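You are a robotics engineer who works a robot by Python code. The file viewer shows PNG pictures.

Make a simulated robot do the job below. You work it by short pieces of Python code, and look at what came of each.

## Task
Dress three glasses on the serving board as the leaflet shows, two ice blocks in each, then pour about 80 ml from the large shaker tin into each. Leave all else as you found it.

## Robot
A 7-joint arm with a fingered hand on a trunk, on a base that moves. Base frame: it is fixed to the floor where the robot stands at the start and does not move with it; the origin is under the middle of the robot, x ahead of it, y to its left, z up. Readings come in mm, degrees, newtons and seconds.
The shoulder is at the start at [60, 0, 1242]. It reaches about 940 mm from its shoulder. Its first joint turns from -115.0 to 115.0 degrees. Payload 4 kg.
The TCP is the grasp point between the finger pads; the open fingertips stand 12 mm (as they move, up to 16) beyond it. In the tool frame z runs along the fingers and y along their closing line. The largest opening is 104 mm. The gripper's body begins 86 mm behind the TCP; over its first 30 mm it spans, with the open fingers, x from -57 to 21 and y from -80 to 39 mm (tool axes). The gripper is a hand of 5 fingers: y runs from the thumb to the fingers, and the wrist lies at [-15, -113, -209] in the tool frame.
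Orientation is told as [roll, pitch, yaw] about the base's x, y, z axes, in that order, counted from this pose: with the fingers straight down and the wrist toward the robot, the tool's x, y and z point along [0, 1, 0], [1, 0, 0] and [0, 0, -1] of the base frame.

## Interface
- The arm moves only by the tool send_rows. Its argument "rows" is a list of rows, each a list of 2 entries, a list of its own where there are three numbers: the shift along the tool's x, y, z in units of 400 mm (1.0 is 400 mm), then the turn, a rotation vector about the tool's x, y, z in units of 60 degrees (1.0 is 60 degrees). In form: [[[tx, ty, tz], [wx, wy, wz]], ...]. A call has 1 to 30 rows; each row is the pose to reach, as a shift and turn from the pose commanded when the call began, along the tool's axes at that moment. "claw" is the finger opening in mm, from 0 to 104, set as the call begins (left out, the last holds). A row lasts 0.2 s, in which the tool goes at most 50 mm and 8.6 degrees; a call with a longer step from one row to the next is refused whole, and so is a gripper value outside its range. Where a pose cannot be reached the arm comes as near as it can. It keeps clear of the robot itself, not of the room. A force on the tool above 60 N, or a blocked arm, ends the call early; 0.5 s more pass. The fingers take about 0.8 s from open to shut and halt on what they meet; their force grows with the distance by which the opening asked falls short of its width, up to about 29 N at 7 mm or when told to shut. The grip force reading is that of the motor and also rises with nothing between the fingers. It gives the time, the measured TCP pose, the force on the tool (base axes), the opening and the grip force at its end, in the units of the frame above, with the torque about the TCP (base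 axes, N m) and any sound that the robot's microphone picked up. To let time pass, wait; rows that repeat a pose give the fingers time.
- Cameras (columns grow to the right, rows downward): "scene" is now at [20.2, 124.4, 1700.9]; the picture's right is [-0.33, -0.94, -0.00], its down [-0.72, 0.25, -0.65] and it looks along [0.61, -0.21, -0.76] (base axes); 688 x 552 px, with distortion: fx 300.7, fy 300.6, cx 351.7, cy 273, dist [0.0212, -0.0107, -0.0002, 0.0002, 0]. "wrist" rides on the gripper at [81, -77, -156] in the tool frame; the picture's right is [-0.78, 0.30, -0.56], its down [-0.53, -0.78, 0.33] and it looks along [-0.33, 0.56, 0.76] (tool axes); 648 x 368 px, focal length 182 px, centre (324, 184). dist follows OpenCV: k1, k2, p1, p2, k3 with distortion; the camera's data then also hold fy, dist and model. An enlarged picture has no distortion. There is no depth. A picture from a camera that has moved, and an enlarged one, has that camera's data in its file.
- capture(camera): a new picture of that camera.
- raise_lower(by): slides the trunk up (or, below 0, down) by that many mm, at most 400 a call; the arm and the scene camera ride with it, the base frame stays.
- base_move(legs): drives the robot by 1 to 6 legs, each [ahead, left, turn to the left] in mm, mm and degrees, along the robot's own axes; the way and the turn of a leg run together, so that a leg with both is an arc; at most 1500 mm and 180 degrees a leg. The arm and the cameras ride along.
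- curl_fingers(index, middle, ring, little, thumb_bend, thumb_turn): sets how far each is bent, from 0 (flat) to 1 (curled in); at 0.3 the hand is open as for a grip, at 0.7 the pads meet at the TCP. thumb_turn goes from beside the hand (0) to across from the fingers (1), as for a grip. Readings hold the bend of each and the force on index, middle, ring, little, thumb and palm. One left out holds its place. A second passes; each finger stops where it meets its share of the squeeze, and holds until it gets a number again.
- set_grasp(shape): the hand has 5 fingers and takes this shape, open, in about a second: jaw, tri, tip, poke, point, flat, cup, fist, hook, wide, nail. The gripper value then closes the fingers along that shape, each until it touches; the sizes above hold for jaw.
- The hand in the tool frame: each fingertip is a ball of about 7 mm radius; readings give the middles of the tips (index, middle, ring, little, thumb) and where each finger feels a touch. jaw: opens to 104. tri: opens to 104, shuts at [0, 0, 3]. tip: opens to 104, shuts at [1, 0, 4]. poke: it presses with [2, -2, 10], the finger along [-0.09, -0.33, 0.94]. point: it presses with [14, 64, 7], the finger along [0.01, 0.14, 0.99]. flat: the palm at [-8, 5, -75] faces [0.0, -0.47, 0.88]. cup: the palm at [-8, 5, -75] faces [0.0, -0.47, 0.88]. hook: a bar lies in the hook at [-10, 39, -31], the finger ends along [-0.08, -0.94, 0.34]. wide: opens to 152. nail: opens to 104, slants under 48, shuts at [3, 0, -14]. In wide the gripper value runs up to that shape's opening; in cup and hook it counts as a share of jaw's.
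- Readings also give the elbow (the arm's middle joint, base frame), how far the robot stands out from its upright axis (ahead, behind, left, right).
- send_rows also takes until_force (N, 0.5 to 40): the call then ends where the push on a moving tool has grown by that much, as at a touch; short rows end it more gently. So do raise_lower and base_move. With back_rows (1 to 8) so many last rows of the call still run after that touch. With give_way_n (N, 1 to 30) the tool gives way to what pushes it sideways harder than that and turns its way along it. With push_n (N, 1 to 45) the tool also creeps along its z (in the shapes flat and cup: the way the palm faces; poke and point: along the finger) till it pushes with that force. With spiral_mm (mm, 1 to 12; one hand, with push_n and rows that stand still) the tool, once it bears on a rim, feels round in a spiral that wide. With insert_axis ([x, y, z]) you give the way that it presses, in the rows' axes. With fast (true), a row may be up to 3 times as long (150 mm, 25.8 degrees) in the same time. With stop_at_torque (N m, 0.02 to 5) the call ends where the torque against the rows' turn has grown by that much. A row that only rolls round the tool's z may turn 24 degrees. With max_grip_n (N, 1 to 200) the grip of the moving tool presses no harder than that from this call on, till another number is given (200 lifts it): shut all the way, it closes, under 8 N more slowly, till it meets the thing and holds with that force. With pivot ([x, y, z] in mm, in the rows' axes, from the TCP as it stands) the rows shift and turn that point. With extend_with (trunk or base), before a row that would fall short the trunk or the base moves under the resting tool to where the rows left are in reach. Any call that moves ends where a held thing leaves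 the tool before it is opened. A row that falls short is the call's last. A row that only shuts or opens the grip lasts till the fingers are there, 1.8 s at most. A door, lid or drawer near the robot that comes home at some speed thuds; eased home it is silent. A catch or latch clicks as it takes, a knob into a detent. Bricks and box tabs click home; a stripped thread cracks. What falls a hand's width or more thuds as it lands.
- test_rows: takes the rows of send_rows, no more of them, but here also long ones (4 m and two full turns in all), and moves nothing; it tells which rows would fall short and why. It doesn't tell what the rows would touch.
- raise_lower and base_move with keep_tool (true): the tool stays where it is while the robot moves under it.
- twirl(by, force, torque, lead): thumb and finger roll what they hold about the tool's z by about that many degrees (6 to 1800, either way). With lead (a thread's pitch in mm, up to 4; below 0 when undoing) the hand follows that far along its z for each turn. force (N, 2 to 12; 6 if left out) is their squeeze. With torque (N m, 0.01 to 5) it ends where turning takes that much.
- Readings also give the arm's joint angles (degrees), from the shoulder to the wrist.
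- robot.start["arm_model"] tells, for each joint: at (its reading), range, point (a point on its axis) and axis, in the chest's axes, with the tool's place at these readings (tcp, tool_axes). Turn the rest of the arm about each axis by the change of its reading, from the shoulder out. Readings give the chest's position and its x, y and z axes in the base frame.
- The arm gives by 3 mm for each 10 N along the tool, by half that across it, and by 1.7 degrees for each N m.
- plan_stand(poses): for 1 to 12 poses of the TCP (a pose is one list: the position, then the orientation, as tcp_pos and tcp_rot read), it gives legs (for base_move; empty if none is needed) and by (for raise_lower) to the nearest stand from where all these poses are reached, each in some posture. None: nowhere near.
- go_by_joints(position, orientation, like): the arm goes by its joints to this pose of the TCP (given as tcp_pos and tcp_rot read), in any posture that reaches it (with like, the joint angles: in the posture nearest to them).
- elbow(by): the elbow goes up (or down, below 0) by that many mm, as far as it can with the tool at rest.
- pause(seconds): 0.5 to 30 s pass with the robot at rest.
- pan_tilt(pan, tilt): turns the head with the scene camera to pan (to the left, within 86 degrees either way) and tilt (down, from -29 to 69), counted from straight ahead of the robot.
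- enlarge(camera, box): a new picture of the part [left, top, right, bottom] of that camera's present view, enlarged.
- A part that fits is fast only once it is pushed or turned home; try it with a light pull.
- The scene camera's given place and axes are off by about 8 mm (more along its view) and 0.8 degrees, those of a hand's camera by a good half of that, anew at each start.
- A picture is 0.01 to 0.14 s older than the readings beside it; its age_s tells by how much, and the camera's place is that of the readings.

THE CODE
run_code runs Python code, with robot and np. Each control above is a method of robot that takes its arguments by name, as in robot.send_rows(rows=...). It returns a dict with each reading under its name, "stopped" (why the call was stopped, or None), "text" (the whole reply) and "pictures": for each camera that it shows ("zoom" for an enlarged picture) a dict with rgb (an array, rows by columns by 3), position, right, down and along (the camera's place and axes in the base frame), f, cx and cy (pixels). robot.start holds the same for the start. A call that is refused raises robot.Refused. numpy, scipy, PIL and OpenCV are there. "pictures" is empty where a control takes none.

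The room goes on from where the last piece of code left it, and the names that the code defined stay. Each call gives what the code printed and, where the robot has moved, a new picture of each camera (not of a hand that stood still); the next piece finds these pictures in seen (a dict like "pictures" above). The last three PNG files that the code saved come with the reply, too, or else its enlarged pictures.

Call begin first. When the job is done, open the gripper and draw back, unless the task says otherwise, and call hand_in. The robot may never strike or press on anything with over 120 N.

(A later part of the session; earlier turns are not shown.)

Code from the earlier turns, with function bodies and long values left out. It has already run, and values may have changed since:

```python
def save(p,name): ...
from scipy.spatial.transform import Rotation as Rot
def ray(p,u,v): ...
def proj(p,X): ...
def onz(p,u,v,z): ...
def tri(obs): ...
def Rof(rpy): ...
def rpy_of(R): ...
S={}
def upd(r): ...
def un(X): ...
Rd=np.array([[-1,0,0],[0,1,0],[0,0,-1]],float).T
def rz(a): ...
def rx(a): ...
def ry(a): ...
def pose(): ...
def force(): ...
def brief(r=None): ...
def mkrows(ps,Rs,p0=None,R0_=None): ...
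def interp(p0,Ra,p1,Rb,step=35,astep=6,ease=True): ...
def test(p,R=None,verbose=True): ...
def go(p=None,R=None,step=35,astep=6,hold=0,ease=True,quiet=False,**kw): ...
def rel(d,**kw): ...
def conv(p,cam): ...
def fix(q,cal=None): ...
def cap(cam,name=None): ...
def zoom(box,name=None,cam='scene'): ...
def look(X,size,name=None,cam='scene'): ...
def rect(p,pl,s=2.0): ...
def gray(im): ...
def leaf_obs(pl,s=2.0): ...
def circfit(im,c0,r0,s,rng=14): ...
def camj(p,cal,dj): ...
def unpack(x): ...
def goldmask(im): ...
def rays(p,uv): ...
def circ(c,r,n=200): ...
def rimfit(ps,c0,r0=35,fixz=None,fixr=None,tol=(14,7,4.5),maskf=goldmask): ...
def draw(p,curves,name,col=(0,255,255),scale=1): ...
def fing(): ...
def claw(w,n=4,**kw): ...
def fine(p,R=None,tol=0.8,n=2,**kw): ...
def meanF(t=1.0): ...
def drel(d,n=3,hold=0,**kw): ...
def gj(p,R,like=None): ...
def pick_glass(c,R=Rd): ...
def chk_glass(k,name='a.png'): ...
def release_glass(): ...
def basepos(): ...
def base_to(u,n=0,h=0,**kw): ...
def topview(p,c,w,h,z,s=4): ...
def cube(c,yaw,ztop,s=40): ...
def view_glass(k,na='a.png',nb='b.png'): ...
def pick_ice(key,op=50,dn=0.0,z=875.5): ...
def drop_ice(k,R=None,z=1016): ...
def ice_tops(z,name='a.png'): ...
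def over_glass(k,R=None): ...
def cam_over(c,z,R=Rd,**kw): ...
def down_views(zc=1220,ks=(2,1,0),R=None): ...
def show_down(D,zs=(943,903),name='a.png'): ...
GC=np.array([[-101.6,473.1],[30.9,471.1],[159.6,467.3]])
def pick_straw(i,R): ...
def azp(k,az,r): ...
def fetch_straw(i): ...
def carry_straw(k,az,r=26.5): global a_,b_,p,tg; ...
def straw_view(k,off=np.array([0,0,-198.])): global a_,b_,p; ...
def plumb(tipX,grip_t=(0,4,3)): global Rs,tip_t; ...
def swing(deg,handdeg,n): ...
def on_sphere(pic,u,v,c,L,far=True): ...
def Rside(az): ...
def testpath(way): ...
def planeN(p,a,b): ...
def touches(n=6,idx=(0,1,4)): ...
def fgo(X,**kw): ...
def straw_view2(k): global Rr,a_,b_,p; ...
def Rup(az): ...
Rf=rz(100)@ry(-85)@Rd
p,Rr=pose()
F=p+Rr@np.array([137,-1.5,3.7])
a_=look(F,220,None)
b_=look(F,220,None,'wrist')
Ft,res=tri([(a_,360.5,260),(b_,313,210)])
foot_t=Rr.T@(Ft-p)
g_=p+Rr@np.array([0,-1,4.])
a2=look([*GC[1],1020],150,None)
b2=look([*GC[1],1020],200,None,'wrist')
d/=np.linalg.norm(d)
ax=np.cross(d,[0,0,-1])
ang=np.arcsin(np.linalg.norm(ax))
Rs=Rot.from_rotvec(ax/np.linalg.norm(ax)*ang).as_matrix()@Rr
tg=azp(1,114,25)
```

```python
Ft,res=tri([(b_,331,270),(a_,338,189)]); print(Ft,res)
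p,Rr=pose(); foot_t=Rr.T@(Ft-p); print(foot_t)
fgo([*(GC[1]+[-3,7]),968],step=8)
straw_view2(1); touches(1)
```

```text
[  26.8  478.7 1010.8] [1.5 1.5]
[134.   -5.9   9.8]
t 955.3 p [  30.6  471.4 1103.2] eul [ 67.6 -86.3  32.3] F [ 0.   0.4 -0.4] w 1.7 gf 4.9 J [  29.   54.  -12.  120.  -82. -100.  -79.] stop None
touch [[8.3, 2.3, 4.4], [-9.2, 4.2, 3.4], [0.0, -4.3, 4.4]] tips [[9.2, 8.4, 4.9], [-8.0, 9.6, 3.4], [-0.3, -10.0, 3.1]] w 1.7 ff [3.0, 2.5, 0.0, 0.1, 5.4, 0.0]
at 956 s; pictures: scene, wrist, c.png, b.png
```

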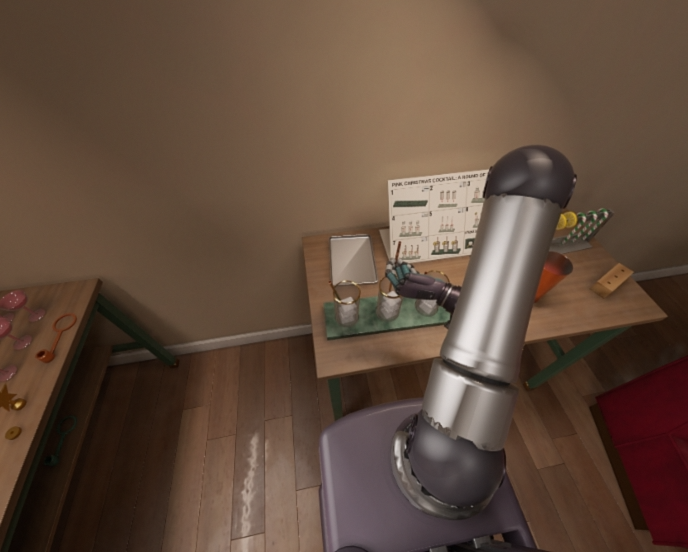

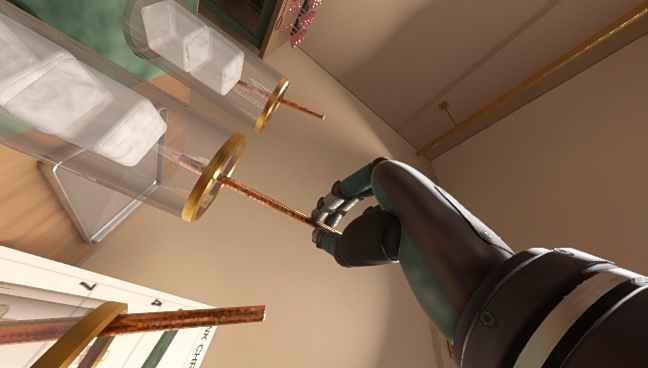

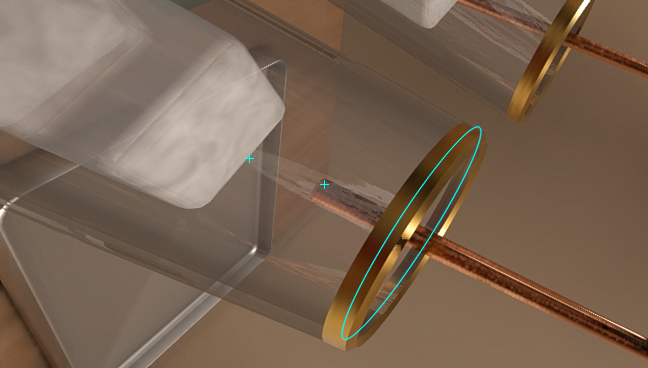

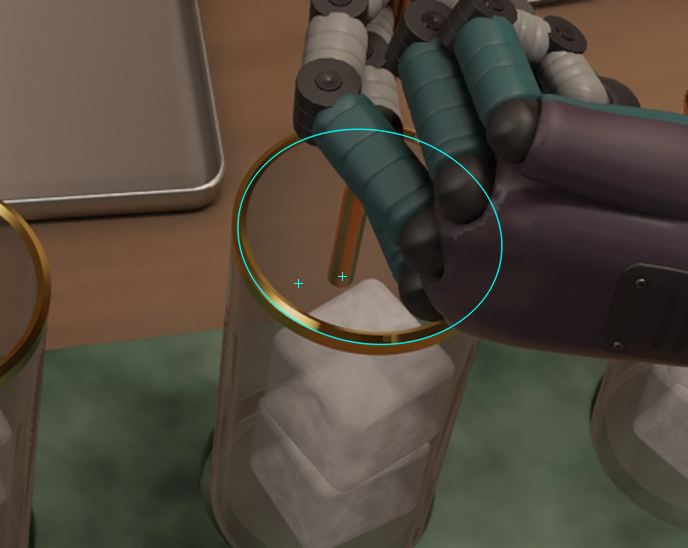

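```python
Ft,res=tri([(b_,339.5,281),(a_,319,191)]); print(Ft,res)
p,Rr=pose(); foot_t=Rr.T@(Ft-p); print(foot_t)
tg=azp(1,114,23.5)
fgo([*tg,962],step=4); fgo([*tg,949],step=4)
straw_view2(1); touches(1)
```

```text
[ 28.2 478.2 967.6] [1.9 1.9]
[135.2  -6.9  10.3]
t 957.5 p [  23.5  486.1 1096. ] eul [ 67.6 -86.3  32.3] F [ 0.8 -0.3 -1.4] w 1.7 gf 5.3 J [ 28.  55. -10. 118. -80. -98. -78.] stop None
t 958.8 p [  23.6  486.2 1084.3] eul [ 69.1 -86.4  31.1] F [-0.2  0.4 -0.5] w 1.5 gf 4.9 J [ 28.  57. -10. 117. -80. -98. -79.] stop None
touch [[8.8, 2.0, 4.3], [-9.1, 3.4, 3.4], [-0.3, -4.7, 4.1]] tips [[8.8, 7.5, 3.8], [-8.0, 9.6, 3.4], [-0.3, -10.0, 3.1]] w 1.5 ff [3.2, 2.1, 0.1, 0.0, 5.3, 0.0]
at 959 s; pictures: scene, wrist, c.png, b.png
```

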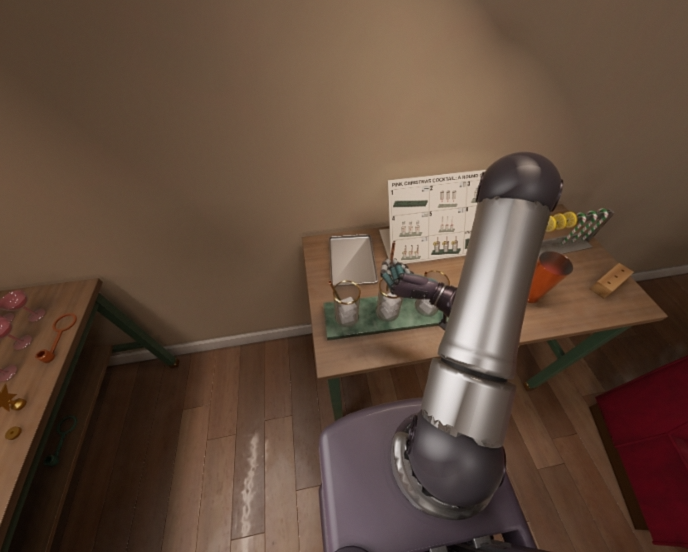

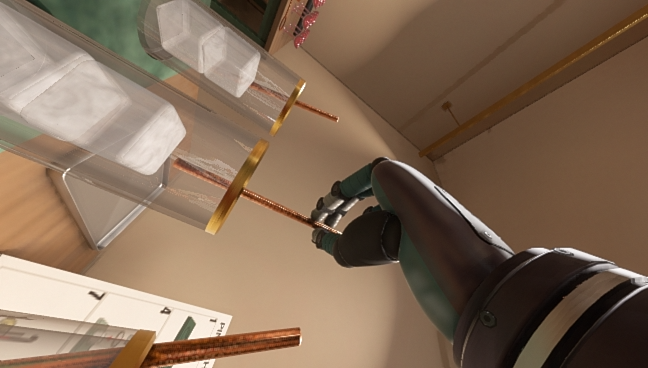

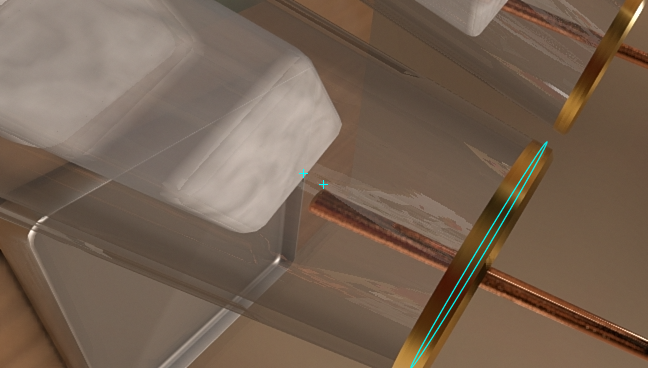

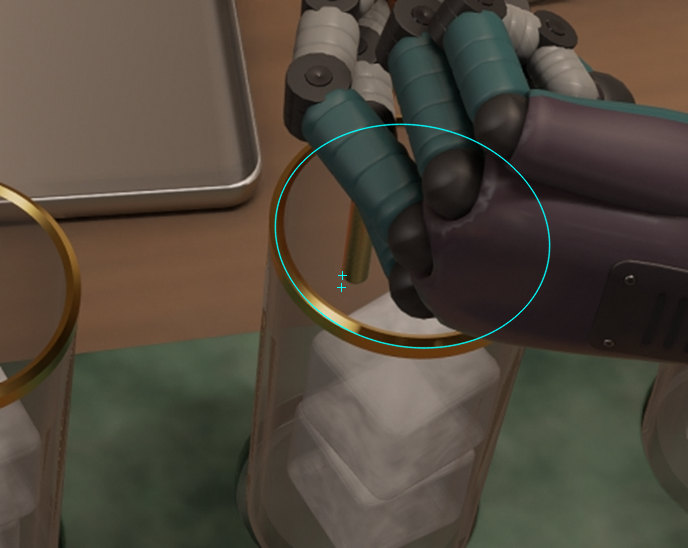

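```python
Ft,res=tri([(b_,354,277),(a_,316,202)]); print(Ft,res, Ft[:2]-GC[1], np.linalg.norm(Ft[:2]-GC[1]))
p,Rr=pose(); foot_t=Rr.T@(Ft-p); print(foot_t)
print([onz(b_,u,v,943)[:2]-GC[1] for u,v in [(313,340),(385,293),(500,368),(395,425)]])
dd=np.r_[tg-Ft[:2],0]; print(dd)
drel(dd,n=3,hold=1)
straw_view2(1)
```

```text
[ 25.9 493.1 949.5] [2.1 2.1] [-5. 22.] 22.576890459007245
[134.1 -11.6   9.6]
[array([-22. ,   4.9]), array([ 2.7, 17.3]), array([ 28.9, -13.7]), array([ -5.7, -27.2])]
[-4.6 -0.6  0. ]
t 960.5 p [  18.   485.4 1085.6] eul [ 67.6 -86.3  32.4] F [ 0.2  1.  -0.7] w 1.5 gf 4.9 J [ 28.  57. -10. 118. -79. -98. -80.] stop None
at 960 s; pictures: scene, wrist, c.png, b.png
```

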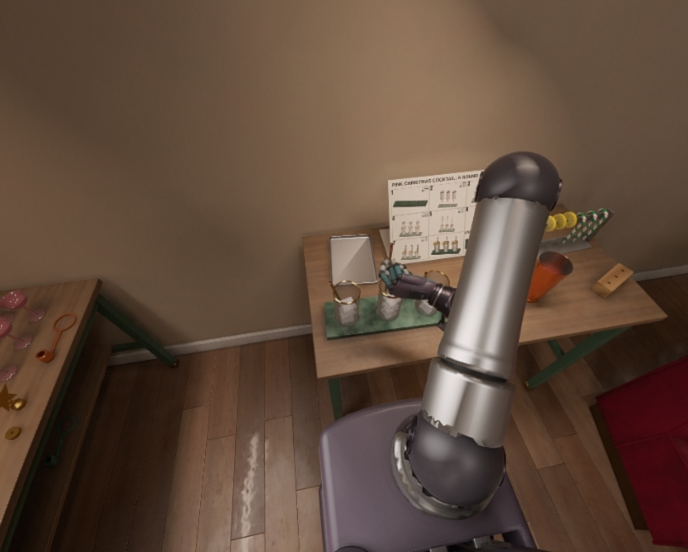

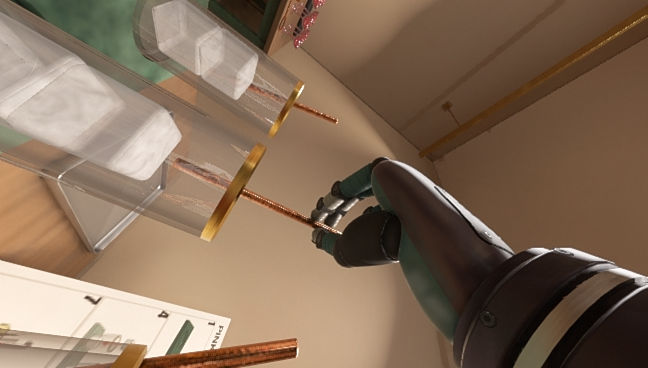

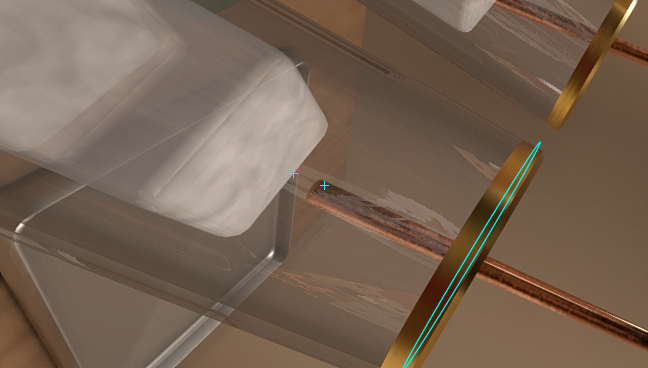

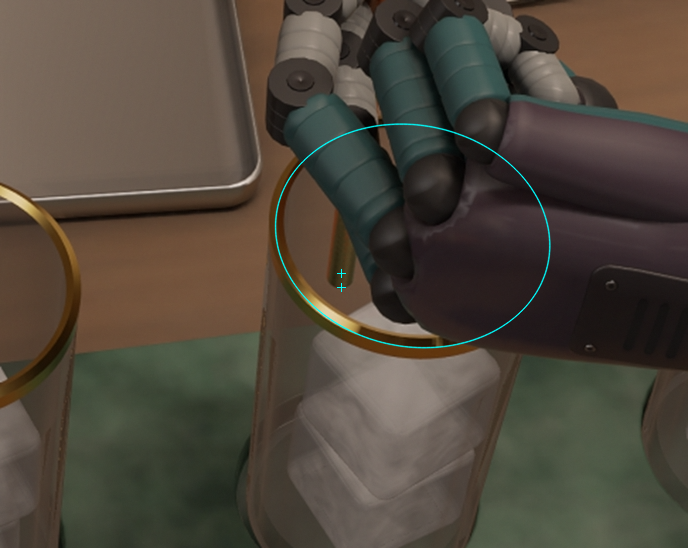

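```python
drel([0,0.5,-36],n=12,hold=1)
straw_view2(1); touches(1)
```

```text
t 963.5 p [  18.5  485.4 1049.3] eul [ 69.6 -86.3  30.3] F [-0.   0.6 -0.3] w 1.5 gf 5.4 J [ 28.  64.  -9. 115. -79. -99. -83.] stop None
touch [[10.1, 1.9, 4.9], [-9.5, 3.6, 4.7], [0.0, -5.7, 4.4]] tips [[8.8, 7.5, 3.8], [-8.0, 9.6, 3.4], [0.5, -11.4, 3.1]] w 1.2 ff [3.1, 1.9, 0.0, 0.0, 5.1, 0.0]
at 964 s; pictures: scene, wrist, c.png, b.png
```

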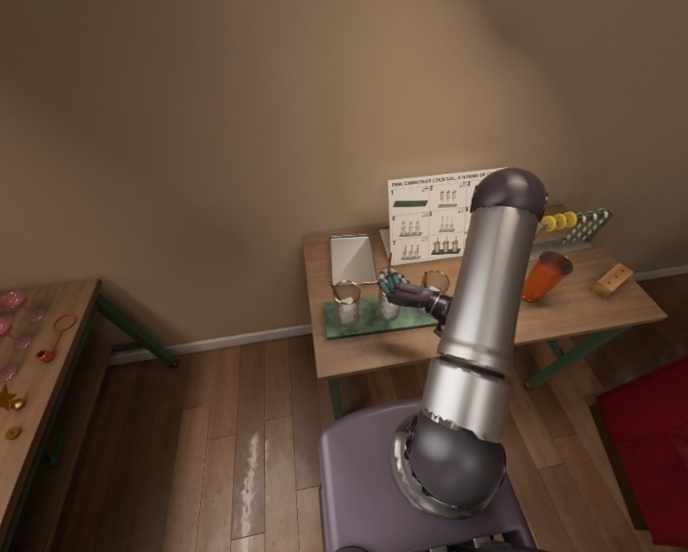

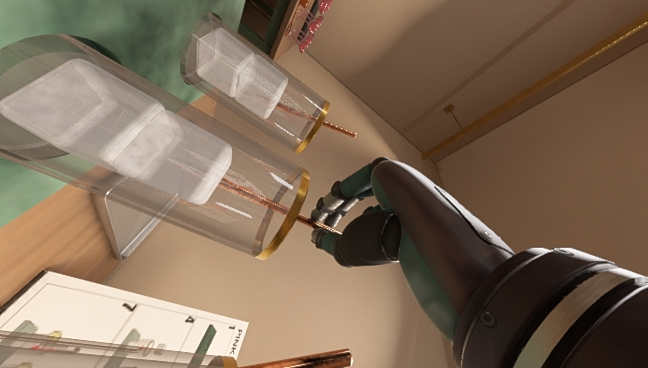

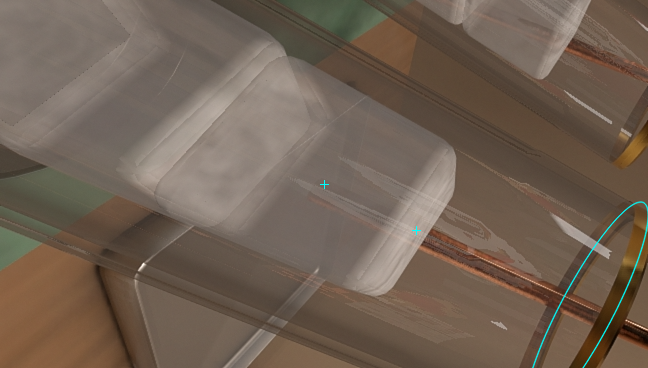

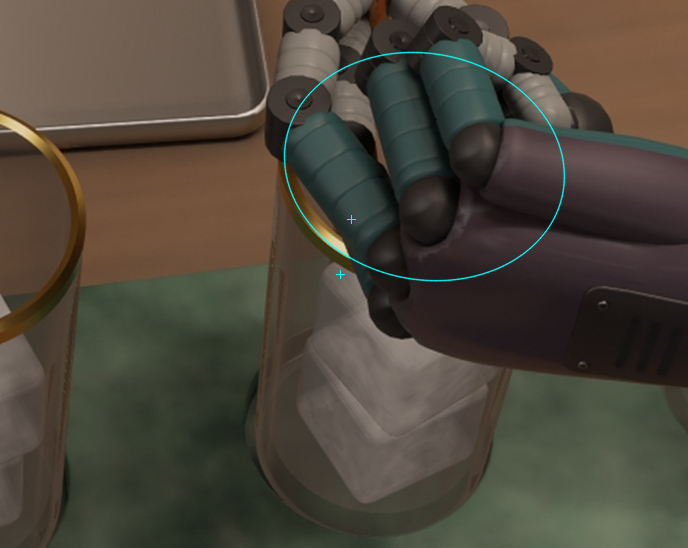

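```python
drel([2,1,-16],n=6,hold=1); touches(1)
claw(30,6,max_grip_n=20); brief(); fing()
look([*GC[1],1010],200,'b.png'); look([*GC[1],990],260,'c.png','wrist')
```

```text
t 966.2 p [  20.7  485.4 1033.5] eul [ 69.1 -86.4  30.9] F [-0.1  0.6 -0.7] w 1.1 gf 4.9 J [ 28.  66.  -9. 113. -79. -99. -84.] stop None
touch [[9.4, 2.4, 4.8], [-8.4, 3.0, 4.4], [-0.3, -5.0, 4.4]] tips [[8.8, 7.5, 3.8], [-8.0, 9.6, 3.4], [0.5, -11.4, 3.1]] w 1.1 ff [3.2, 1.8, 0.0, 0.0, 5.1, 0.0]
t 968.9 p [  20.8  485.5 1033.5] eul [ 69.1 -86.4  31. ] F [-0.   0.5 -0.5] w 30.4 gf 0.1 J [ 28.  66.  -9. 113. -79. -99. -84.] stop None
{'gripper_width': 30.4, 'finger_force': 0.1, 'shape': 'tri', 'bend': [0.58, 0.58, 0.95, 0.96, 0.58, 1.0], 'finger forces': [0.0, 0.0, 0.1, 0.0, 0.0, 0.0], 'fingertips': [[9.3, 21.6, 3.6], [-8.0, 21.8, 3.4], [-25.8, -7.8, -56.1], [-37.2, -7.7, -62.5], [0.3, -23.0, 3.1]]}
at 969 s; pictures: scene, wrist, b.png, c.png
```

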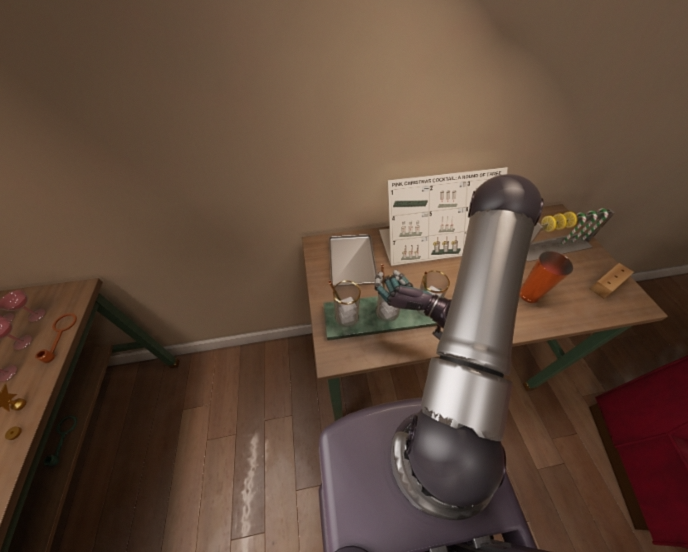

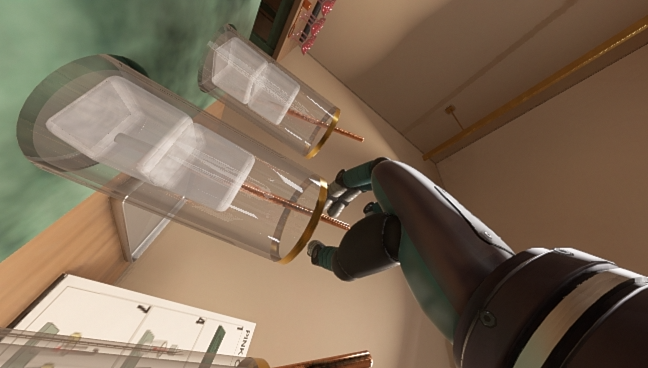

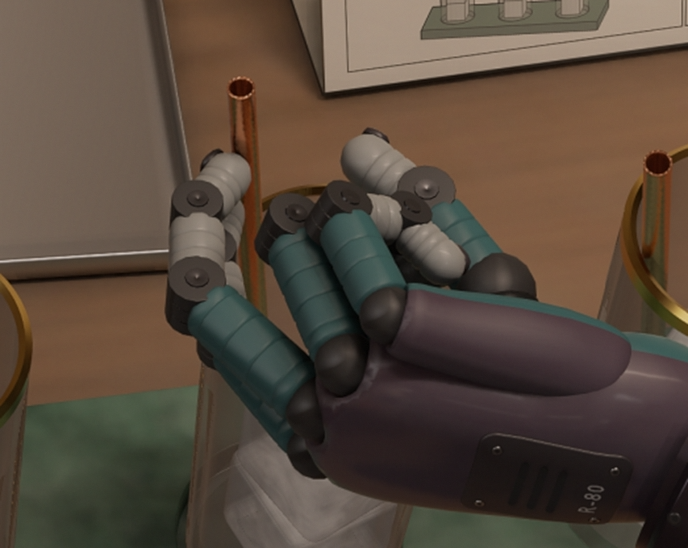

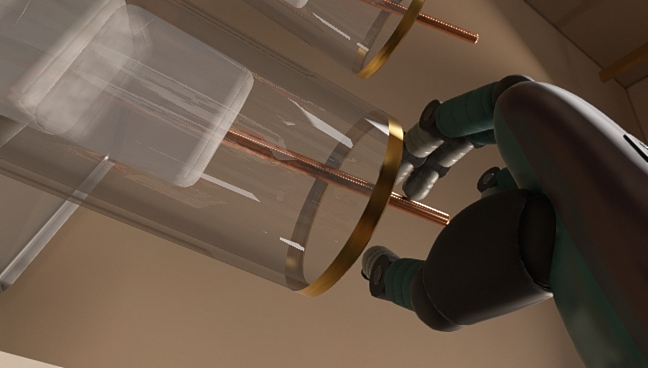

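```python
drel([-2,-6,20],n=5); drel([0,-10,70],n=8)
go([40,440,1200],pose()[1],step=20)
look([30,470,980],420,'b.png'); look([*GC[1],990],360,'c.png','wrist')
```

```text
t 970.4 p [  18.6  479.5 1053.8] eul [ 69.1 -86.4  30.9] F [0.2 0.3 0.5] w 30.4 gf 0.1 J [ 28.  63.  -9. 116. -79. -99. -84.] stop None
t 972.4 p [  17.8  470.2 1123.5] eul [ 71.  -86.6  28.9] F [ 0.2  0.8 -0.1] w 30.4 gf 0.0 J [ 28.  50. -11. 123. -81. -98. -78.] stop None
t 974.3 p [  39.9  439.3 1199.9] eul [ 71.  -86.6  28.9] F [-0.2 -0.7 -0.2] w 30.4 gf 0.1 J [  31.   35.  -16.  128.  -88. -100.  -68.] stop None
at 974 s; pictures: scene, wrist, b.png, c.png
```

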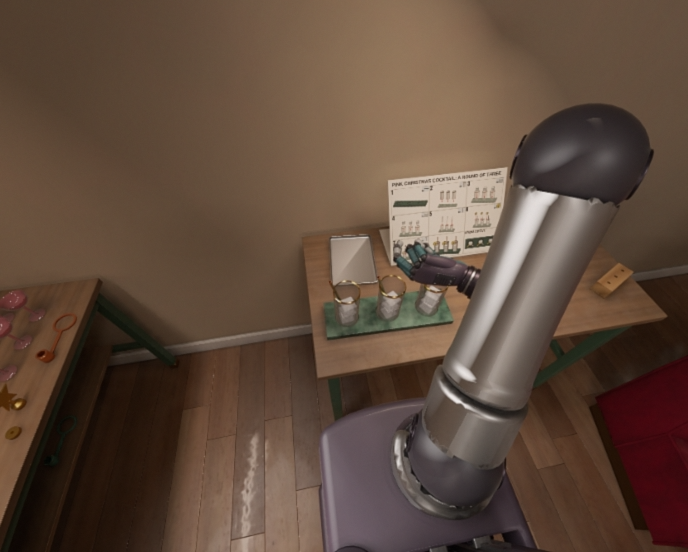

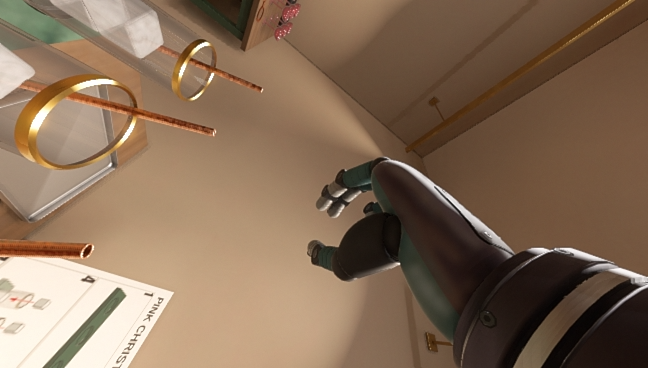

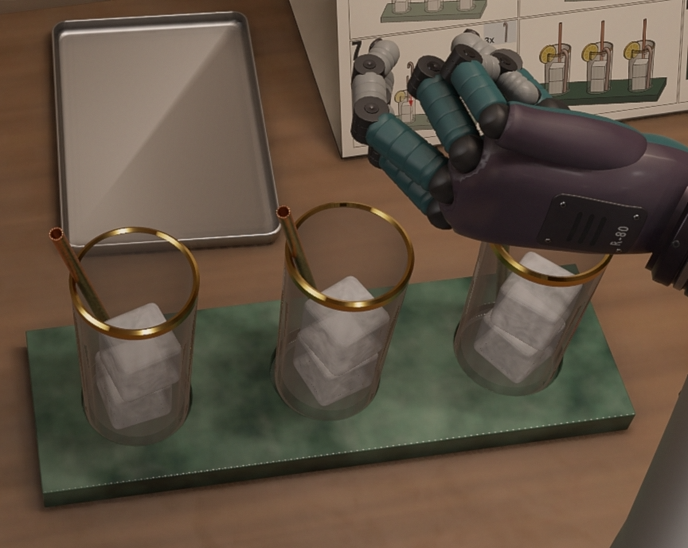

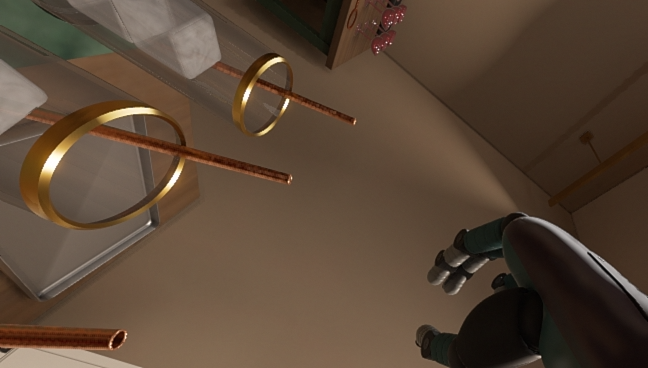

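```python
go([100,400,1280],pose()[1],step=30)
gj([300,380,1280],Rd,like=[0,25,20,100,0,25,0])
print(basepos())
```

```text
t 975.9 p [  99.9  400.5 1280.8] eul [ 71.  -86.6  28.9] F [-0.4 -0.2  0.6] w 30.4 gf 0.0 J [  37.   23.  -23.  123.  -98. -107.  -54.] stop None
t 980.1 p [ 301.2  380.1 1280.5] eul [-0.1 -0.1  0.1] F [-0.2 -0.1 -0.5] w 30.1 gf 0.0 J [ 66.  13.  12.  95.  34.  55. -71.] stop None
(array([-29.1, -21.9]), np.float64(-0.2339774246307229))
at 980 s; pictures: scene, wrist
```

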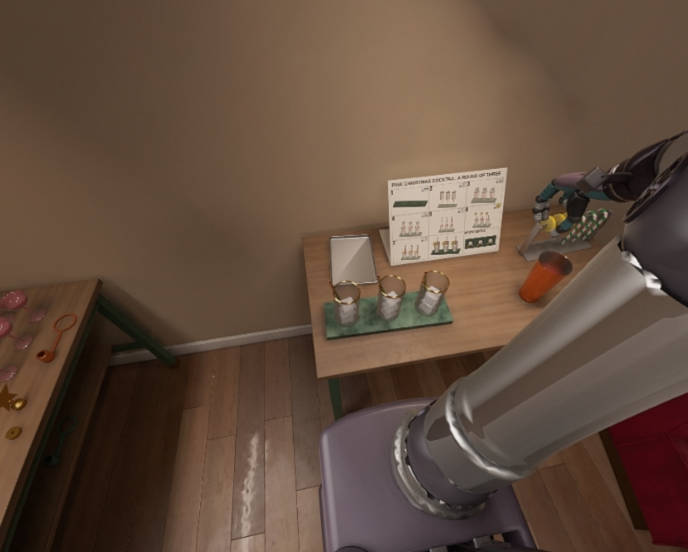

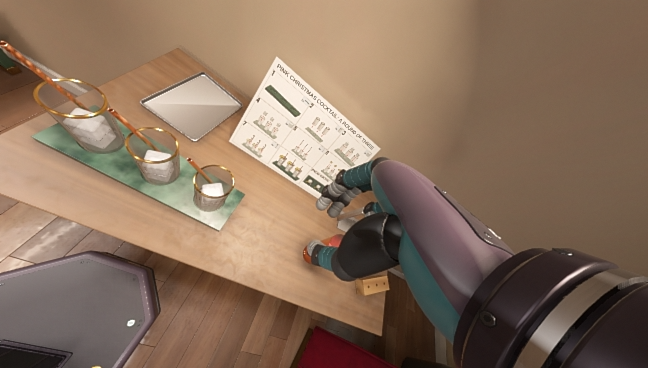

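```python
base_to(330,-20,0)
upd(robot.pan_tilt(pan=-5,tilt=50))
look([380,700,920],300,'a.png'); look([460,735,975],150,'b.png'); look([665,645,985],170,'c.png')
```

```text
base (array([321.3, -18.7]), np.float64(-0.07172194594934211)) None
t 982.5 p [ 649.6  383.6 1280. ] eul [-0.1 -0.2  0.4] F [ 0.5 -0.6  0. ] w 30.1 gf 0.0 J [ 66.  13.  12.  95.  34.  55. -71.] stop None
at 984 s; pictures: scene, wrist, a.png, b.png, c.png
```

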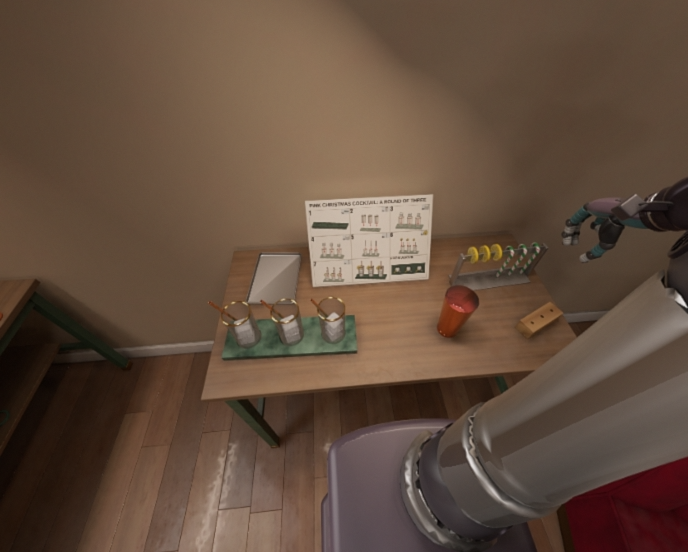

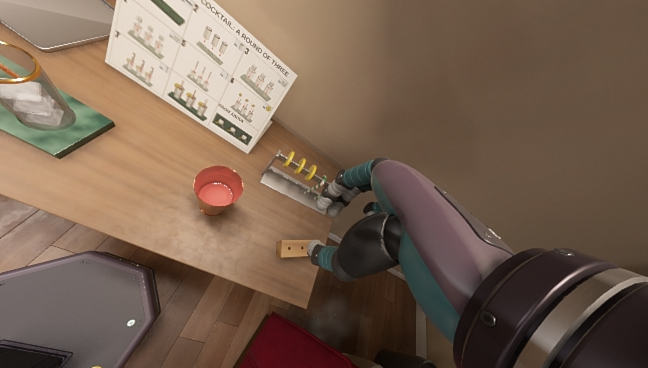

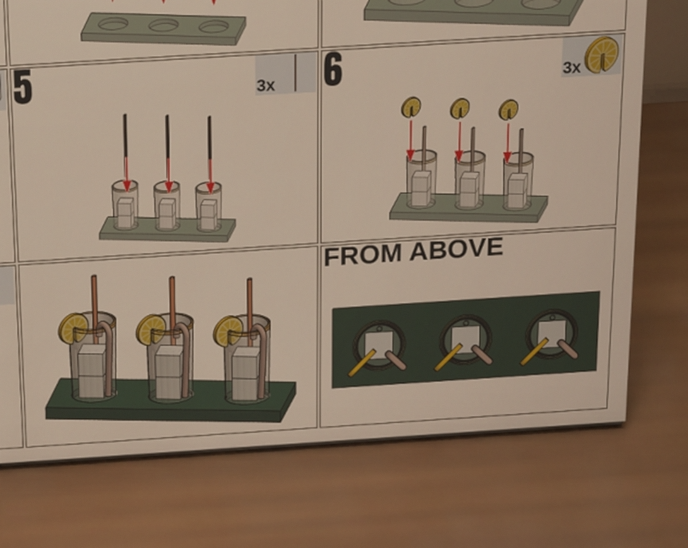

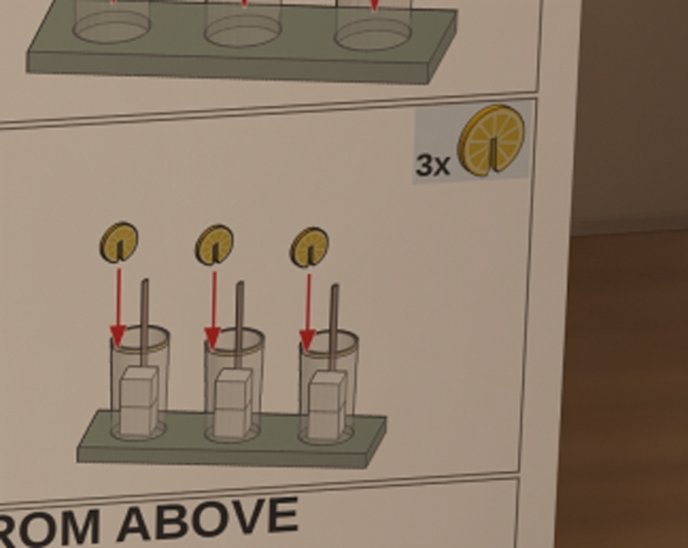

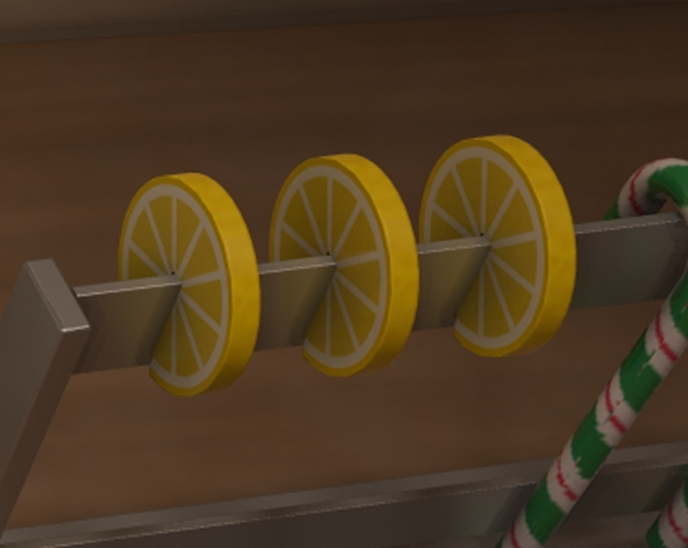

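```python
def Rlem(yaw,tilt=47): return rz(yaw)@ry(-tilt)@Rd
RLp=Rlem(95.7); RLg=Rlem(45)
print(RLp.round(2)); print(RLg.round(2))
LC=np.array([(623.3,641.9,989),(663.6,645.7,988),(703.5,649,988)])
pre=LC[0]-RLp[:,2]*75
testpath([([640,520,1200],RLp),(pre,RLp),(LC[0]-RLp[:,2]*14,RLp),(LC[2]-RLp[:,2]*14,RLp),([620,600,1150],RLp),([150,420,1150],RLg),([*azp(2,-135,47),1014],RLg),([*azp(1,-135,47),1014],RLg),([*azp(0,-135,47),1014],RLg)])
```

```text
[[ 0.1 -1.  -0.1]
 [-0.7 -0.1  0.7]
 [-0.7  0.  -0.7]]
[[-0.5 -0.7  0.5]
 [-0.5  0.7  0.5]
 [-0.7  0.  -0.7]]
23 every row is in reach
fingertips at the last pose, as now bent (base frame): [[185.0, 440.0, 1003.0], [197.0, 441.0, 1016.0], [166.0, 410.0, 1069.0], [170.0, 410.0, 1082.0], [193.0, 396.0, 1011.0]]
at 984 s; pictures: scene, wrist
```

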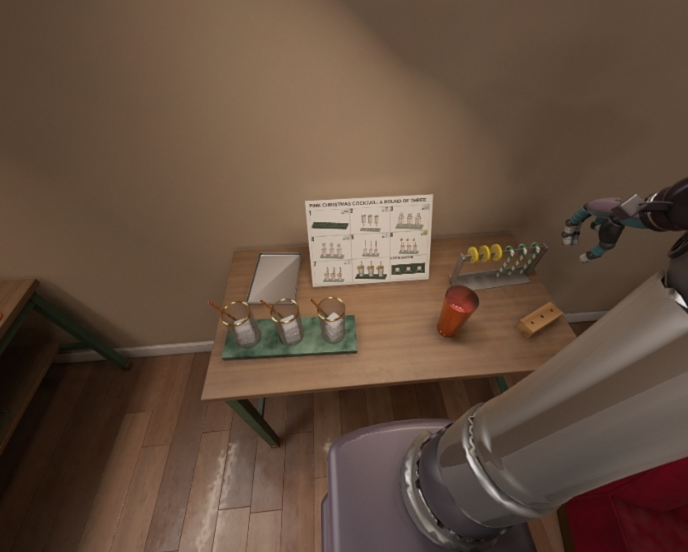

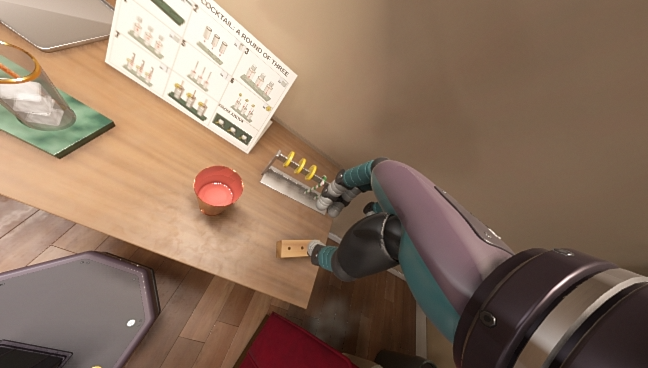

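```python
go([640,520,1200],RLp,step=30,astep=7)
print(S['elbow'])
go(pre+[0,0,15],RLp,step=25)
print(S['elbow'])
def wheel(c,nrm,r=27.5,t=7.5):
    nrm=np.array(nrm,float); nrm/=np.linalg.norm(nrm); e1=np.cross(nrm,[0,0,1.]); e1/=np.linalg.norm(e1); e2=np.cross(e1,nrm)
    a=np.linspace(0,2*np.pi,60,endpoint=False)
    return [np.array(c)+s*t/2*nrm+r*(np.cos(a)[:,None]*e1+np.sin(a)[:,None]*e2) for s in(-1,1)]
rail=np.array([np.cos(np.radians(5.7)),np.sin(np.radians(5.7)),0])
a_=look(LC[1],170,None); b_=look(LC[1],200,None,'wrist')
cs=sum([wheel(c,rail) for c in LC],[])
draw(a_,cs,'a.png'); draw(b_,cs,'b.png')
```

```text
t 988.1 p [ 639.5  519.6 1199.8] eul [  0.  -46.9  95.5] F [ 0.6  0.1 -0.3] w 30.1 gf 0.1 J [  70.   48.   31.   71.   34.   77. -169.] stop None
[510.9, -277.5, 1484.8]
t 990.4 p [ 628.6  586.8 1054.3] eul [  0.1 -46.9  95.8] F [-0.2  0.6  0.7] w 30.1 gf 0.1 J [  63.   68.   34.   62.   28.   66. -173.] stop None
[585.4, -262.1, 1386.7]
at 990 s; pictures: scene, wrist, a.png, b.png
```

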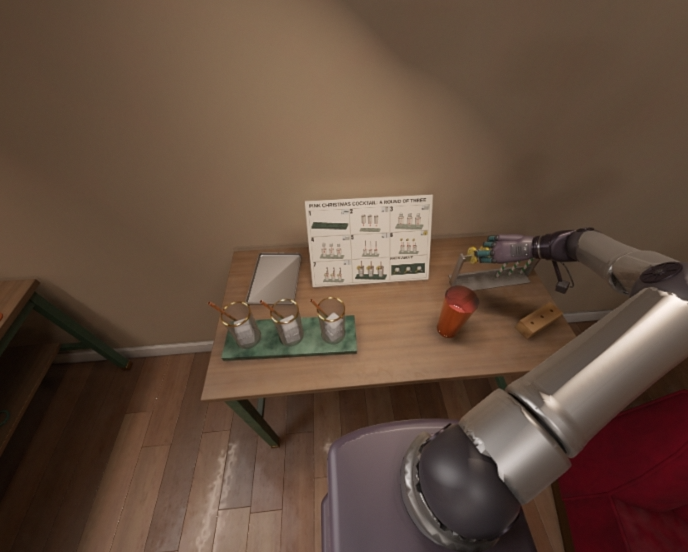

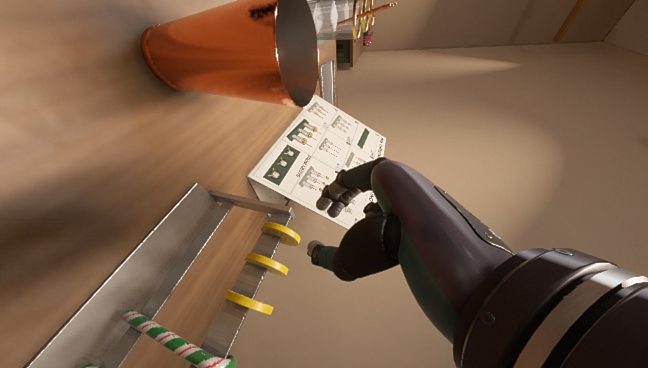

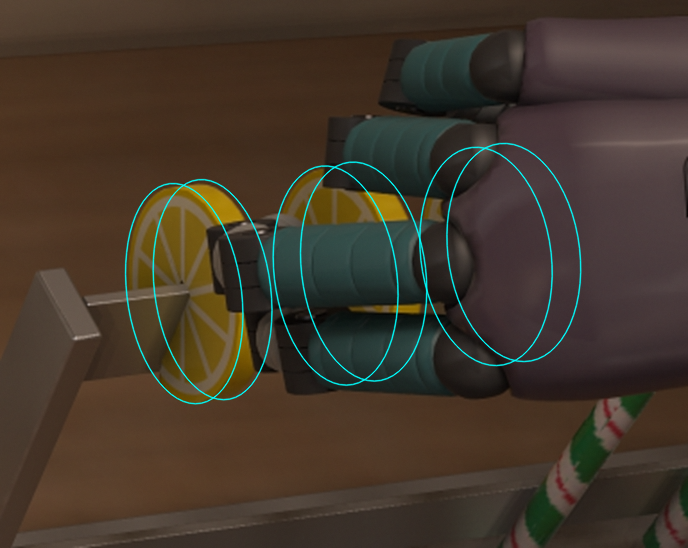

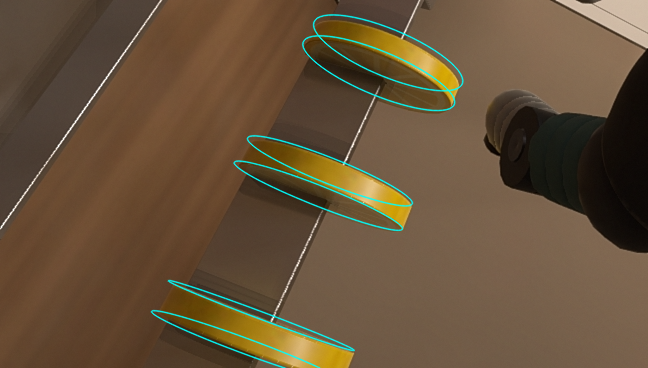

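```python
print([j['range'] for j in robot.start['arm_model']['joints']] if isinstance(robot.start['arm_model'],dict) and 'joints' in robot.start['arm_model'] else robot.start['arm_model'])
claw(22,4); fing()
def lem_g(c,d=17.5): return np.array(c,float)-RLp[:,2]*d+RLp[:,1]*1.0
go(lem_g(LC[0],50),RLp,step=15)
fine(lem_g(LC[0]),RLp,step=8)
a_=look(LC[0],130,'a.png'); b_=look(LC[0],150,'b.png','wrist'); fing()
```

```text
{'at': [87.22, 18.07, 30.47, 115.47, 40.43, 35.69, -90.25], 'range': [[-112.0, 112.0], [-18.0, 155.0], [-147.0, 147.0], [2.0, 152.0], [-164.0, 164.0], [-115.0, 115.0], [-172.0, 172.0]], 'point': [[59.5, 0.4, -99.9], [59.4, 0.5, 0.1], [60.9, -32.0, 100.0], [64.5, -107.8, 332.9], [119.1, -173.2, 260.2], [235.0, -312.1, 105.6], [277.1, -312.2, 49.7]], 'axis': [[0.0005, -0.0004, -1.0], [0.9988, 0.0485, 0.0005], [0.0146, -0.3094, 0.9508], [0.8374, 0.5234, 0.1575], [0.487, -0.5837, -0.6496], [0.7983, -0.0041, 0.6022], [0.6022, -0.0003, -0.7983]], 'slides': [False, False, False, False, False, False, False], 'tcp': [348.6, -297.2, -103.6], 'tool_axes': [[0.0, 1.0, -0.0004], [1.0, 0.0, 0.0005], [0.0005, -0.0004, -1.0]]}
{'gripper_width': 21.7, 'finger_force': 0.1, 'shape': 'tri', 'bend': [0.61, 0.62, 0.95, 0.96, 0.62, 1.0], 'finger forces': [0.1, 0.1, 0.1, 0.1, 0.1, 0.0], 'fingertips': [[9.1, 18.3, 3.3], [-9.3, 17.5, 4.4], [-24.7, -7.0, -54.3], [-35.8, -7.7, -62.8], [0.0, -19.0, 2.2]]}
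t 993.0 p [ 625.9  605.9 1023.7] eul [  0.1 -46.9  95.8] F [-0.4 -0.6  0.1] w 21.7 gf 0.1 J [  60.   73.   33.   57.   27.   66. -173.] stop None
t 995.9 p [622.5 628.6 999.6] eul [  0.3 -47.2  95.4] F [0.3 0.1 0.2] w 21.7 gf 0.1 J [  57.   78.   33.   51.   27.   66. -172.] stop None
{'gripper_width': 21.7, 'finger_force': 0.1, 'shape': 'tri', 'bend': [0.61, 0.62, 0.95, 0.96, 0.62, 1.0], 'finger forces': [0.1, 0.1, 0.0, 0.0, 0.1, 0.0], 'fingertips': [[9.1, 18.3, 3.3], [-9.3, 17.5, 4.4], [-24.7, -7.0, -54.3], [-35.8, -7.7, -62.8], [0.0, -19.0, 2.2]]}
at 996 s; pictures: scene, wrist, a.png, b.png
```

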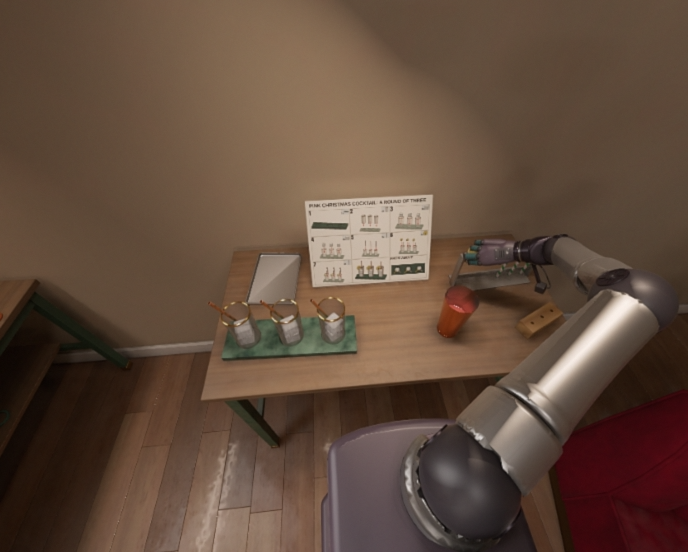

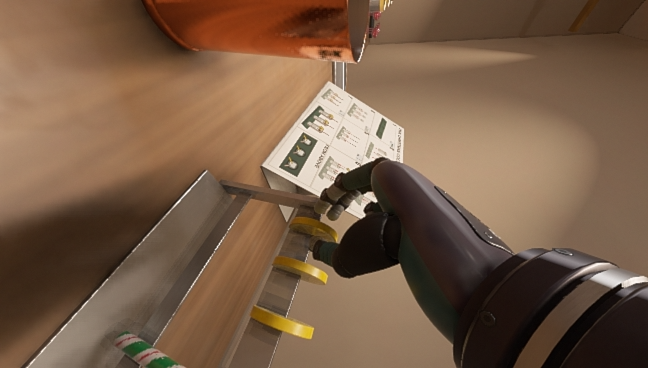

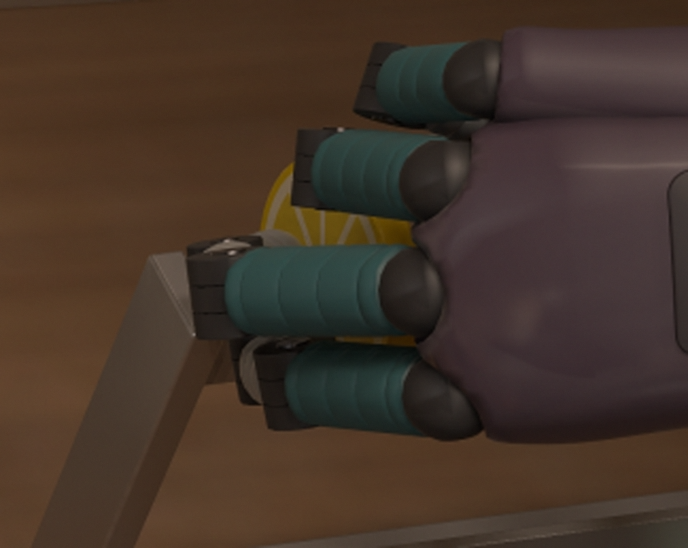

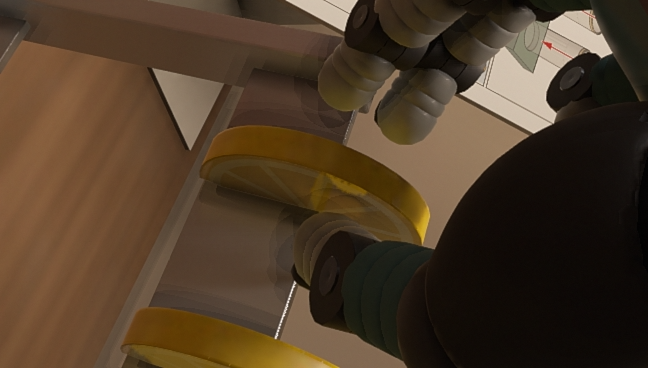

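```python
claw(0,6,max_grip_n=8); touches(3); brief()
PG,RG=pose()
drel([0,0,10],n=4,until_force=5); touches(1)
drel([0,0,30],n=8,until_force=5); touches(1)
p,Rr=pose(); Wc_t=RG.T@(LC[0]-PG); print(Wc_t)
a_=look(p+Rr@Wc_t,130,'a.png'); b_=look(p+Rr@Wc_t,150,'b.png','wrist')
```

```text
touch [[8.1, 2.1, 4.2], [-8.7, 4.4, 3.0], [0.1, -4.0, 3.3]] tips [[8.2, 6.9, 4.5], [-7.8, 8.9, 3.4], [0.2, -10.7, 3.1]] w 1.9 ff [4.5, 3.0, 0.0, 0.0, 7.4, 0.0]
t 999.5 p [622.8 628.5 999.8] eul [  0.3 -47.2  95.3] F [-0.1 -1.1  0.7] w 1.9 gf 8.1 J [  57.   78.   33.   51.   27.   65. -172.] stop None
t 1000.9 p [ 622.4  630.  1010.2] eul [  0.3 -47.2  95.3] F [ 0.6 -1.1 -0.2] w 2.0 gf 8.1 J [  57.   77.   33.   52.   27.   66. -172.] stop None
touch [[8.4, 2.2, 3.5], [-8.8, 3.7, 3.6], [-0.1, -4.3, 2.5]] tips [[8.2, 6.8, 5.1], [-7.8, 8.6, 3.6], [0.1, -9.4, 3.2]] w 1.5 ff [4.5, 2.8, 0.1, 0.1, 7.1, 0.0]
t 1003.7 p [ 624.1  629.9 1040.4] eul [  0.3 -47.2  95.3] F [ 0.  -0.8  0.8] w 2.9 gf 7.6 J [  58.   73.   34.   53.   27.   67. -170.] stop None
touch [[8.3, 2.0, 3.9], [-9.3, 3.8, 3.1], [0.1, -4.2, 3.4]] tips [[8.2, 6.8, 4.4], [-8.5, 9.3, 2.6], [0.6, -10.2, 2.8]] w 2.9 ff [4.3, 3.3, 0.0, 0.1, 7.5, 0.1]
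[-1.1 -1.8 17.1]
at 1004 s; pictures: scene, wrist, a.png, b.png
```

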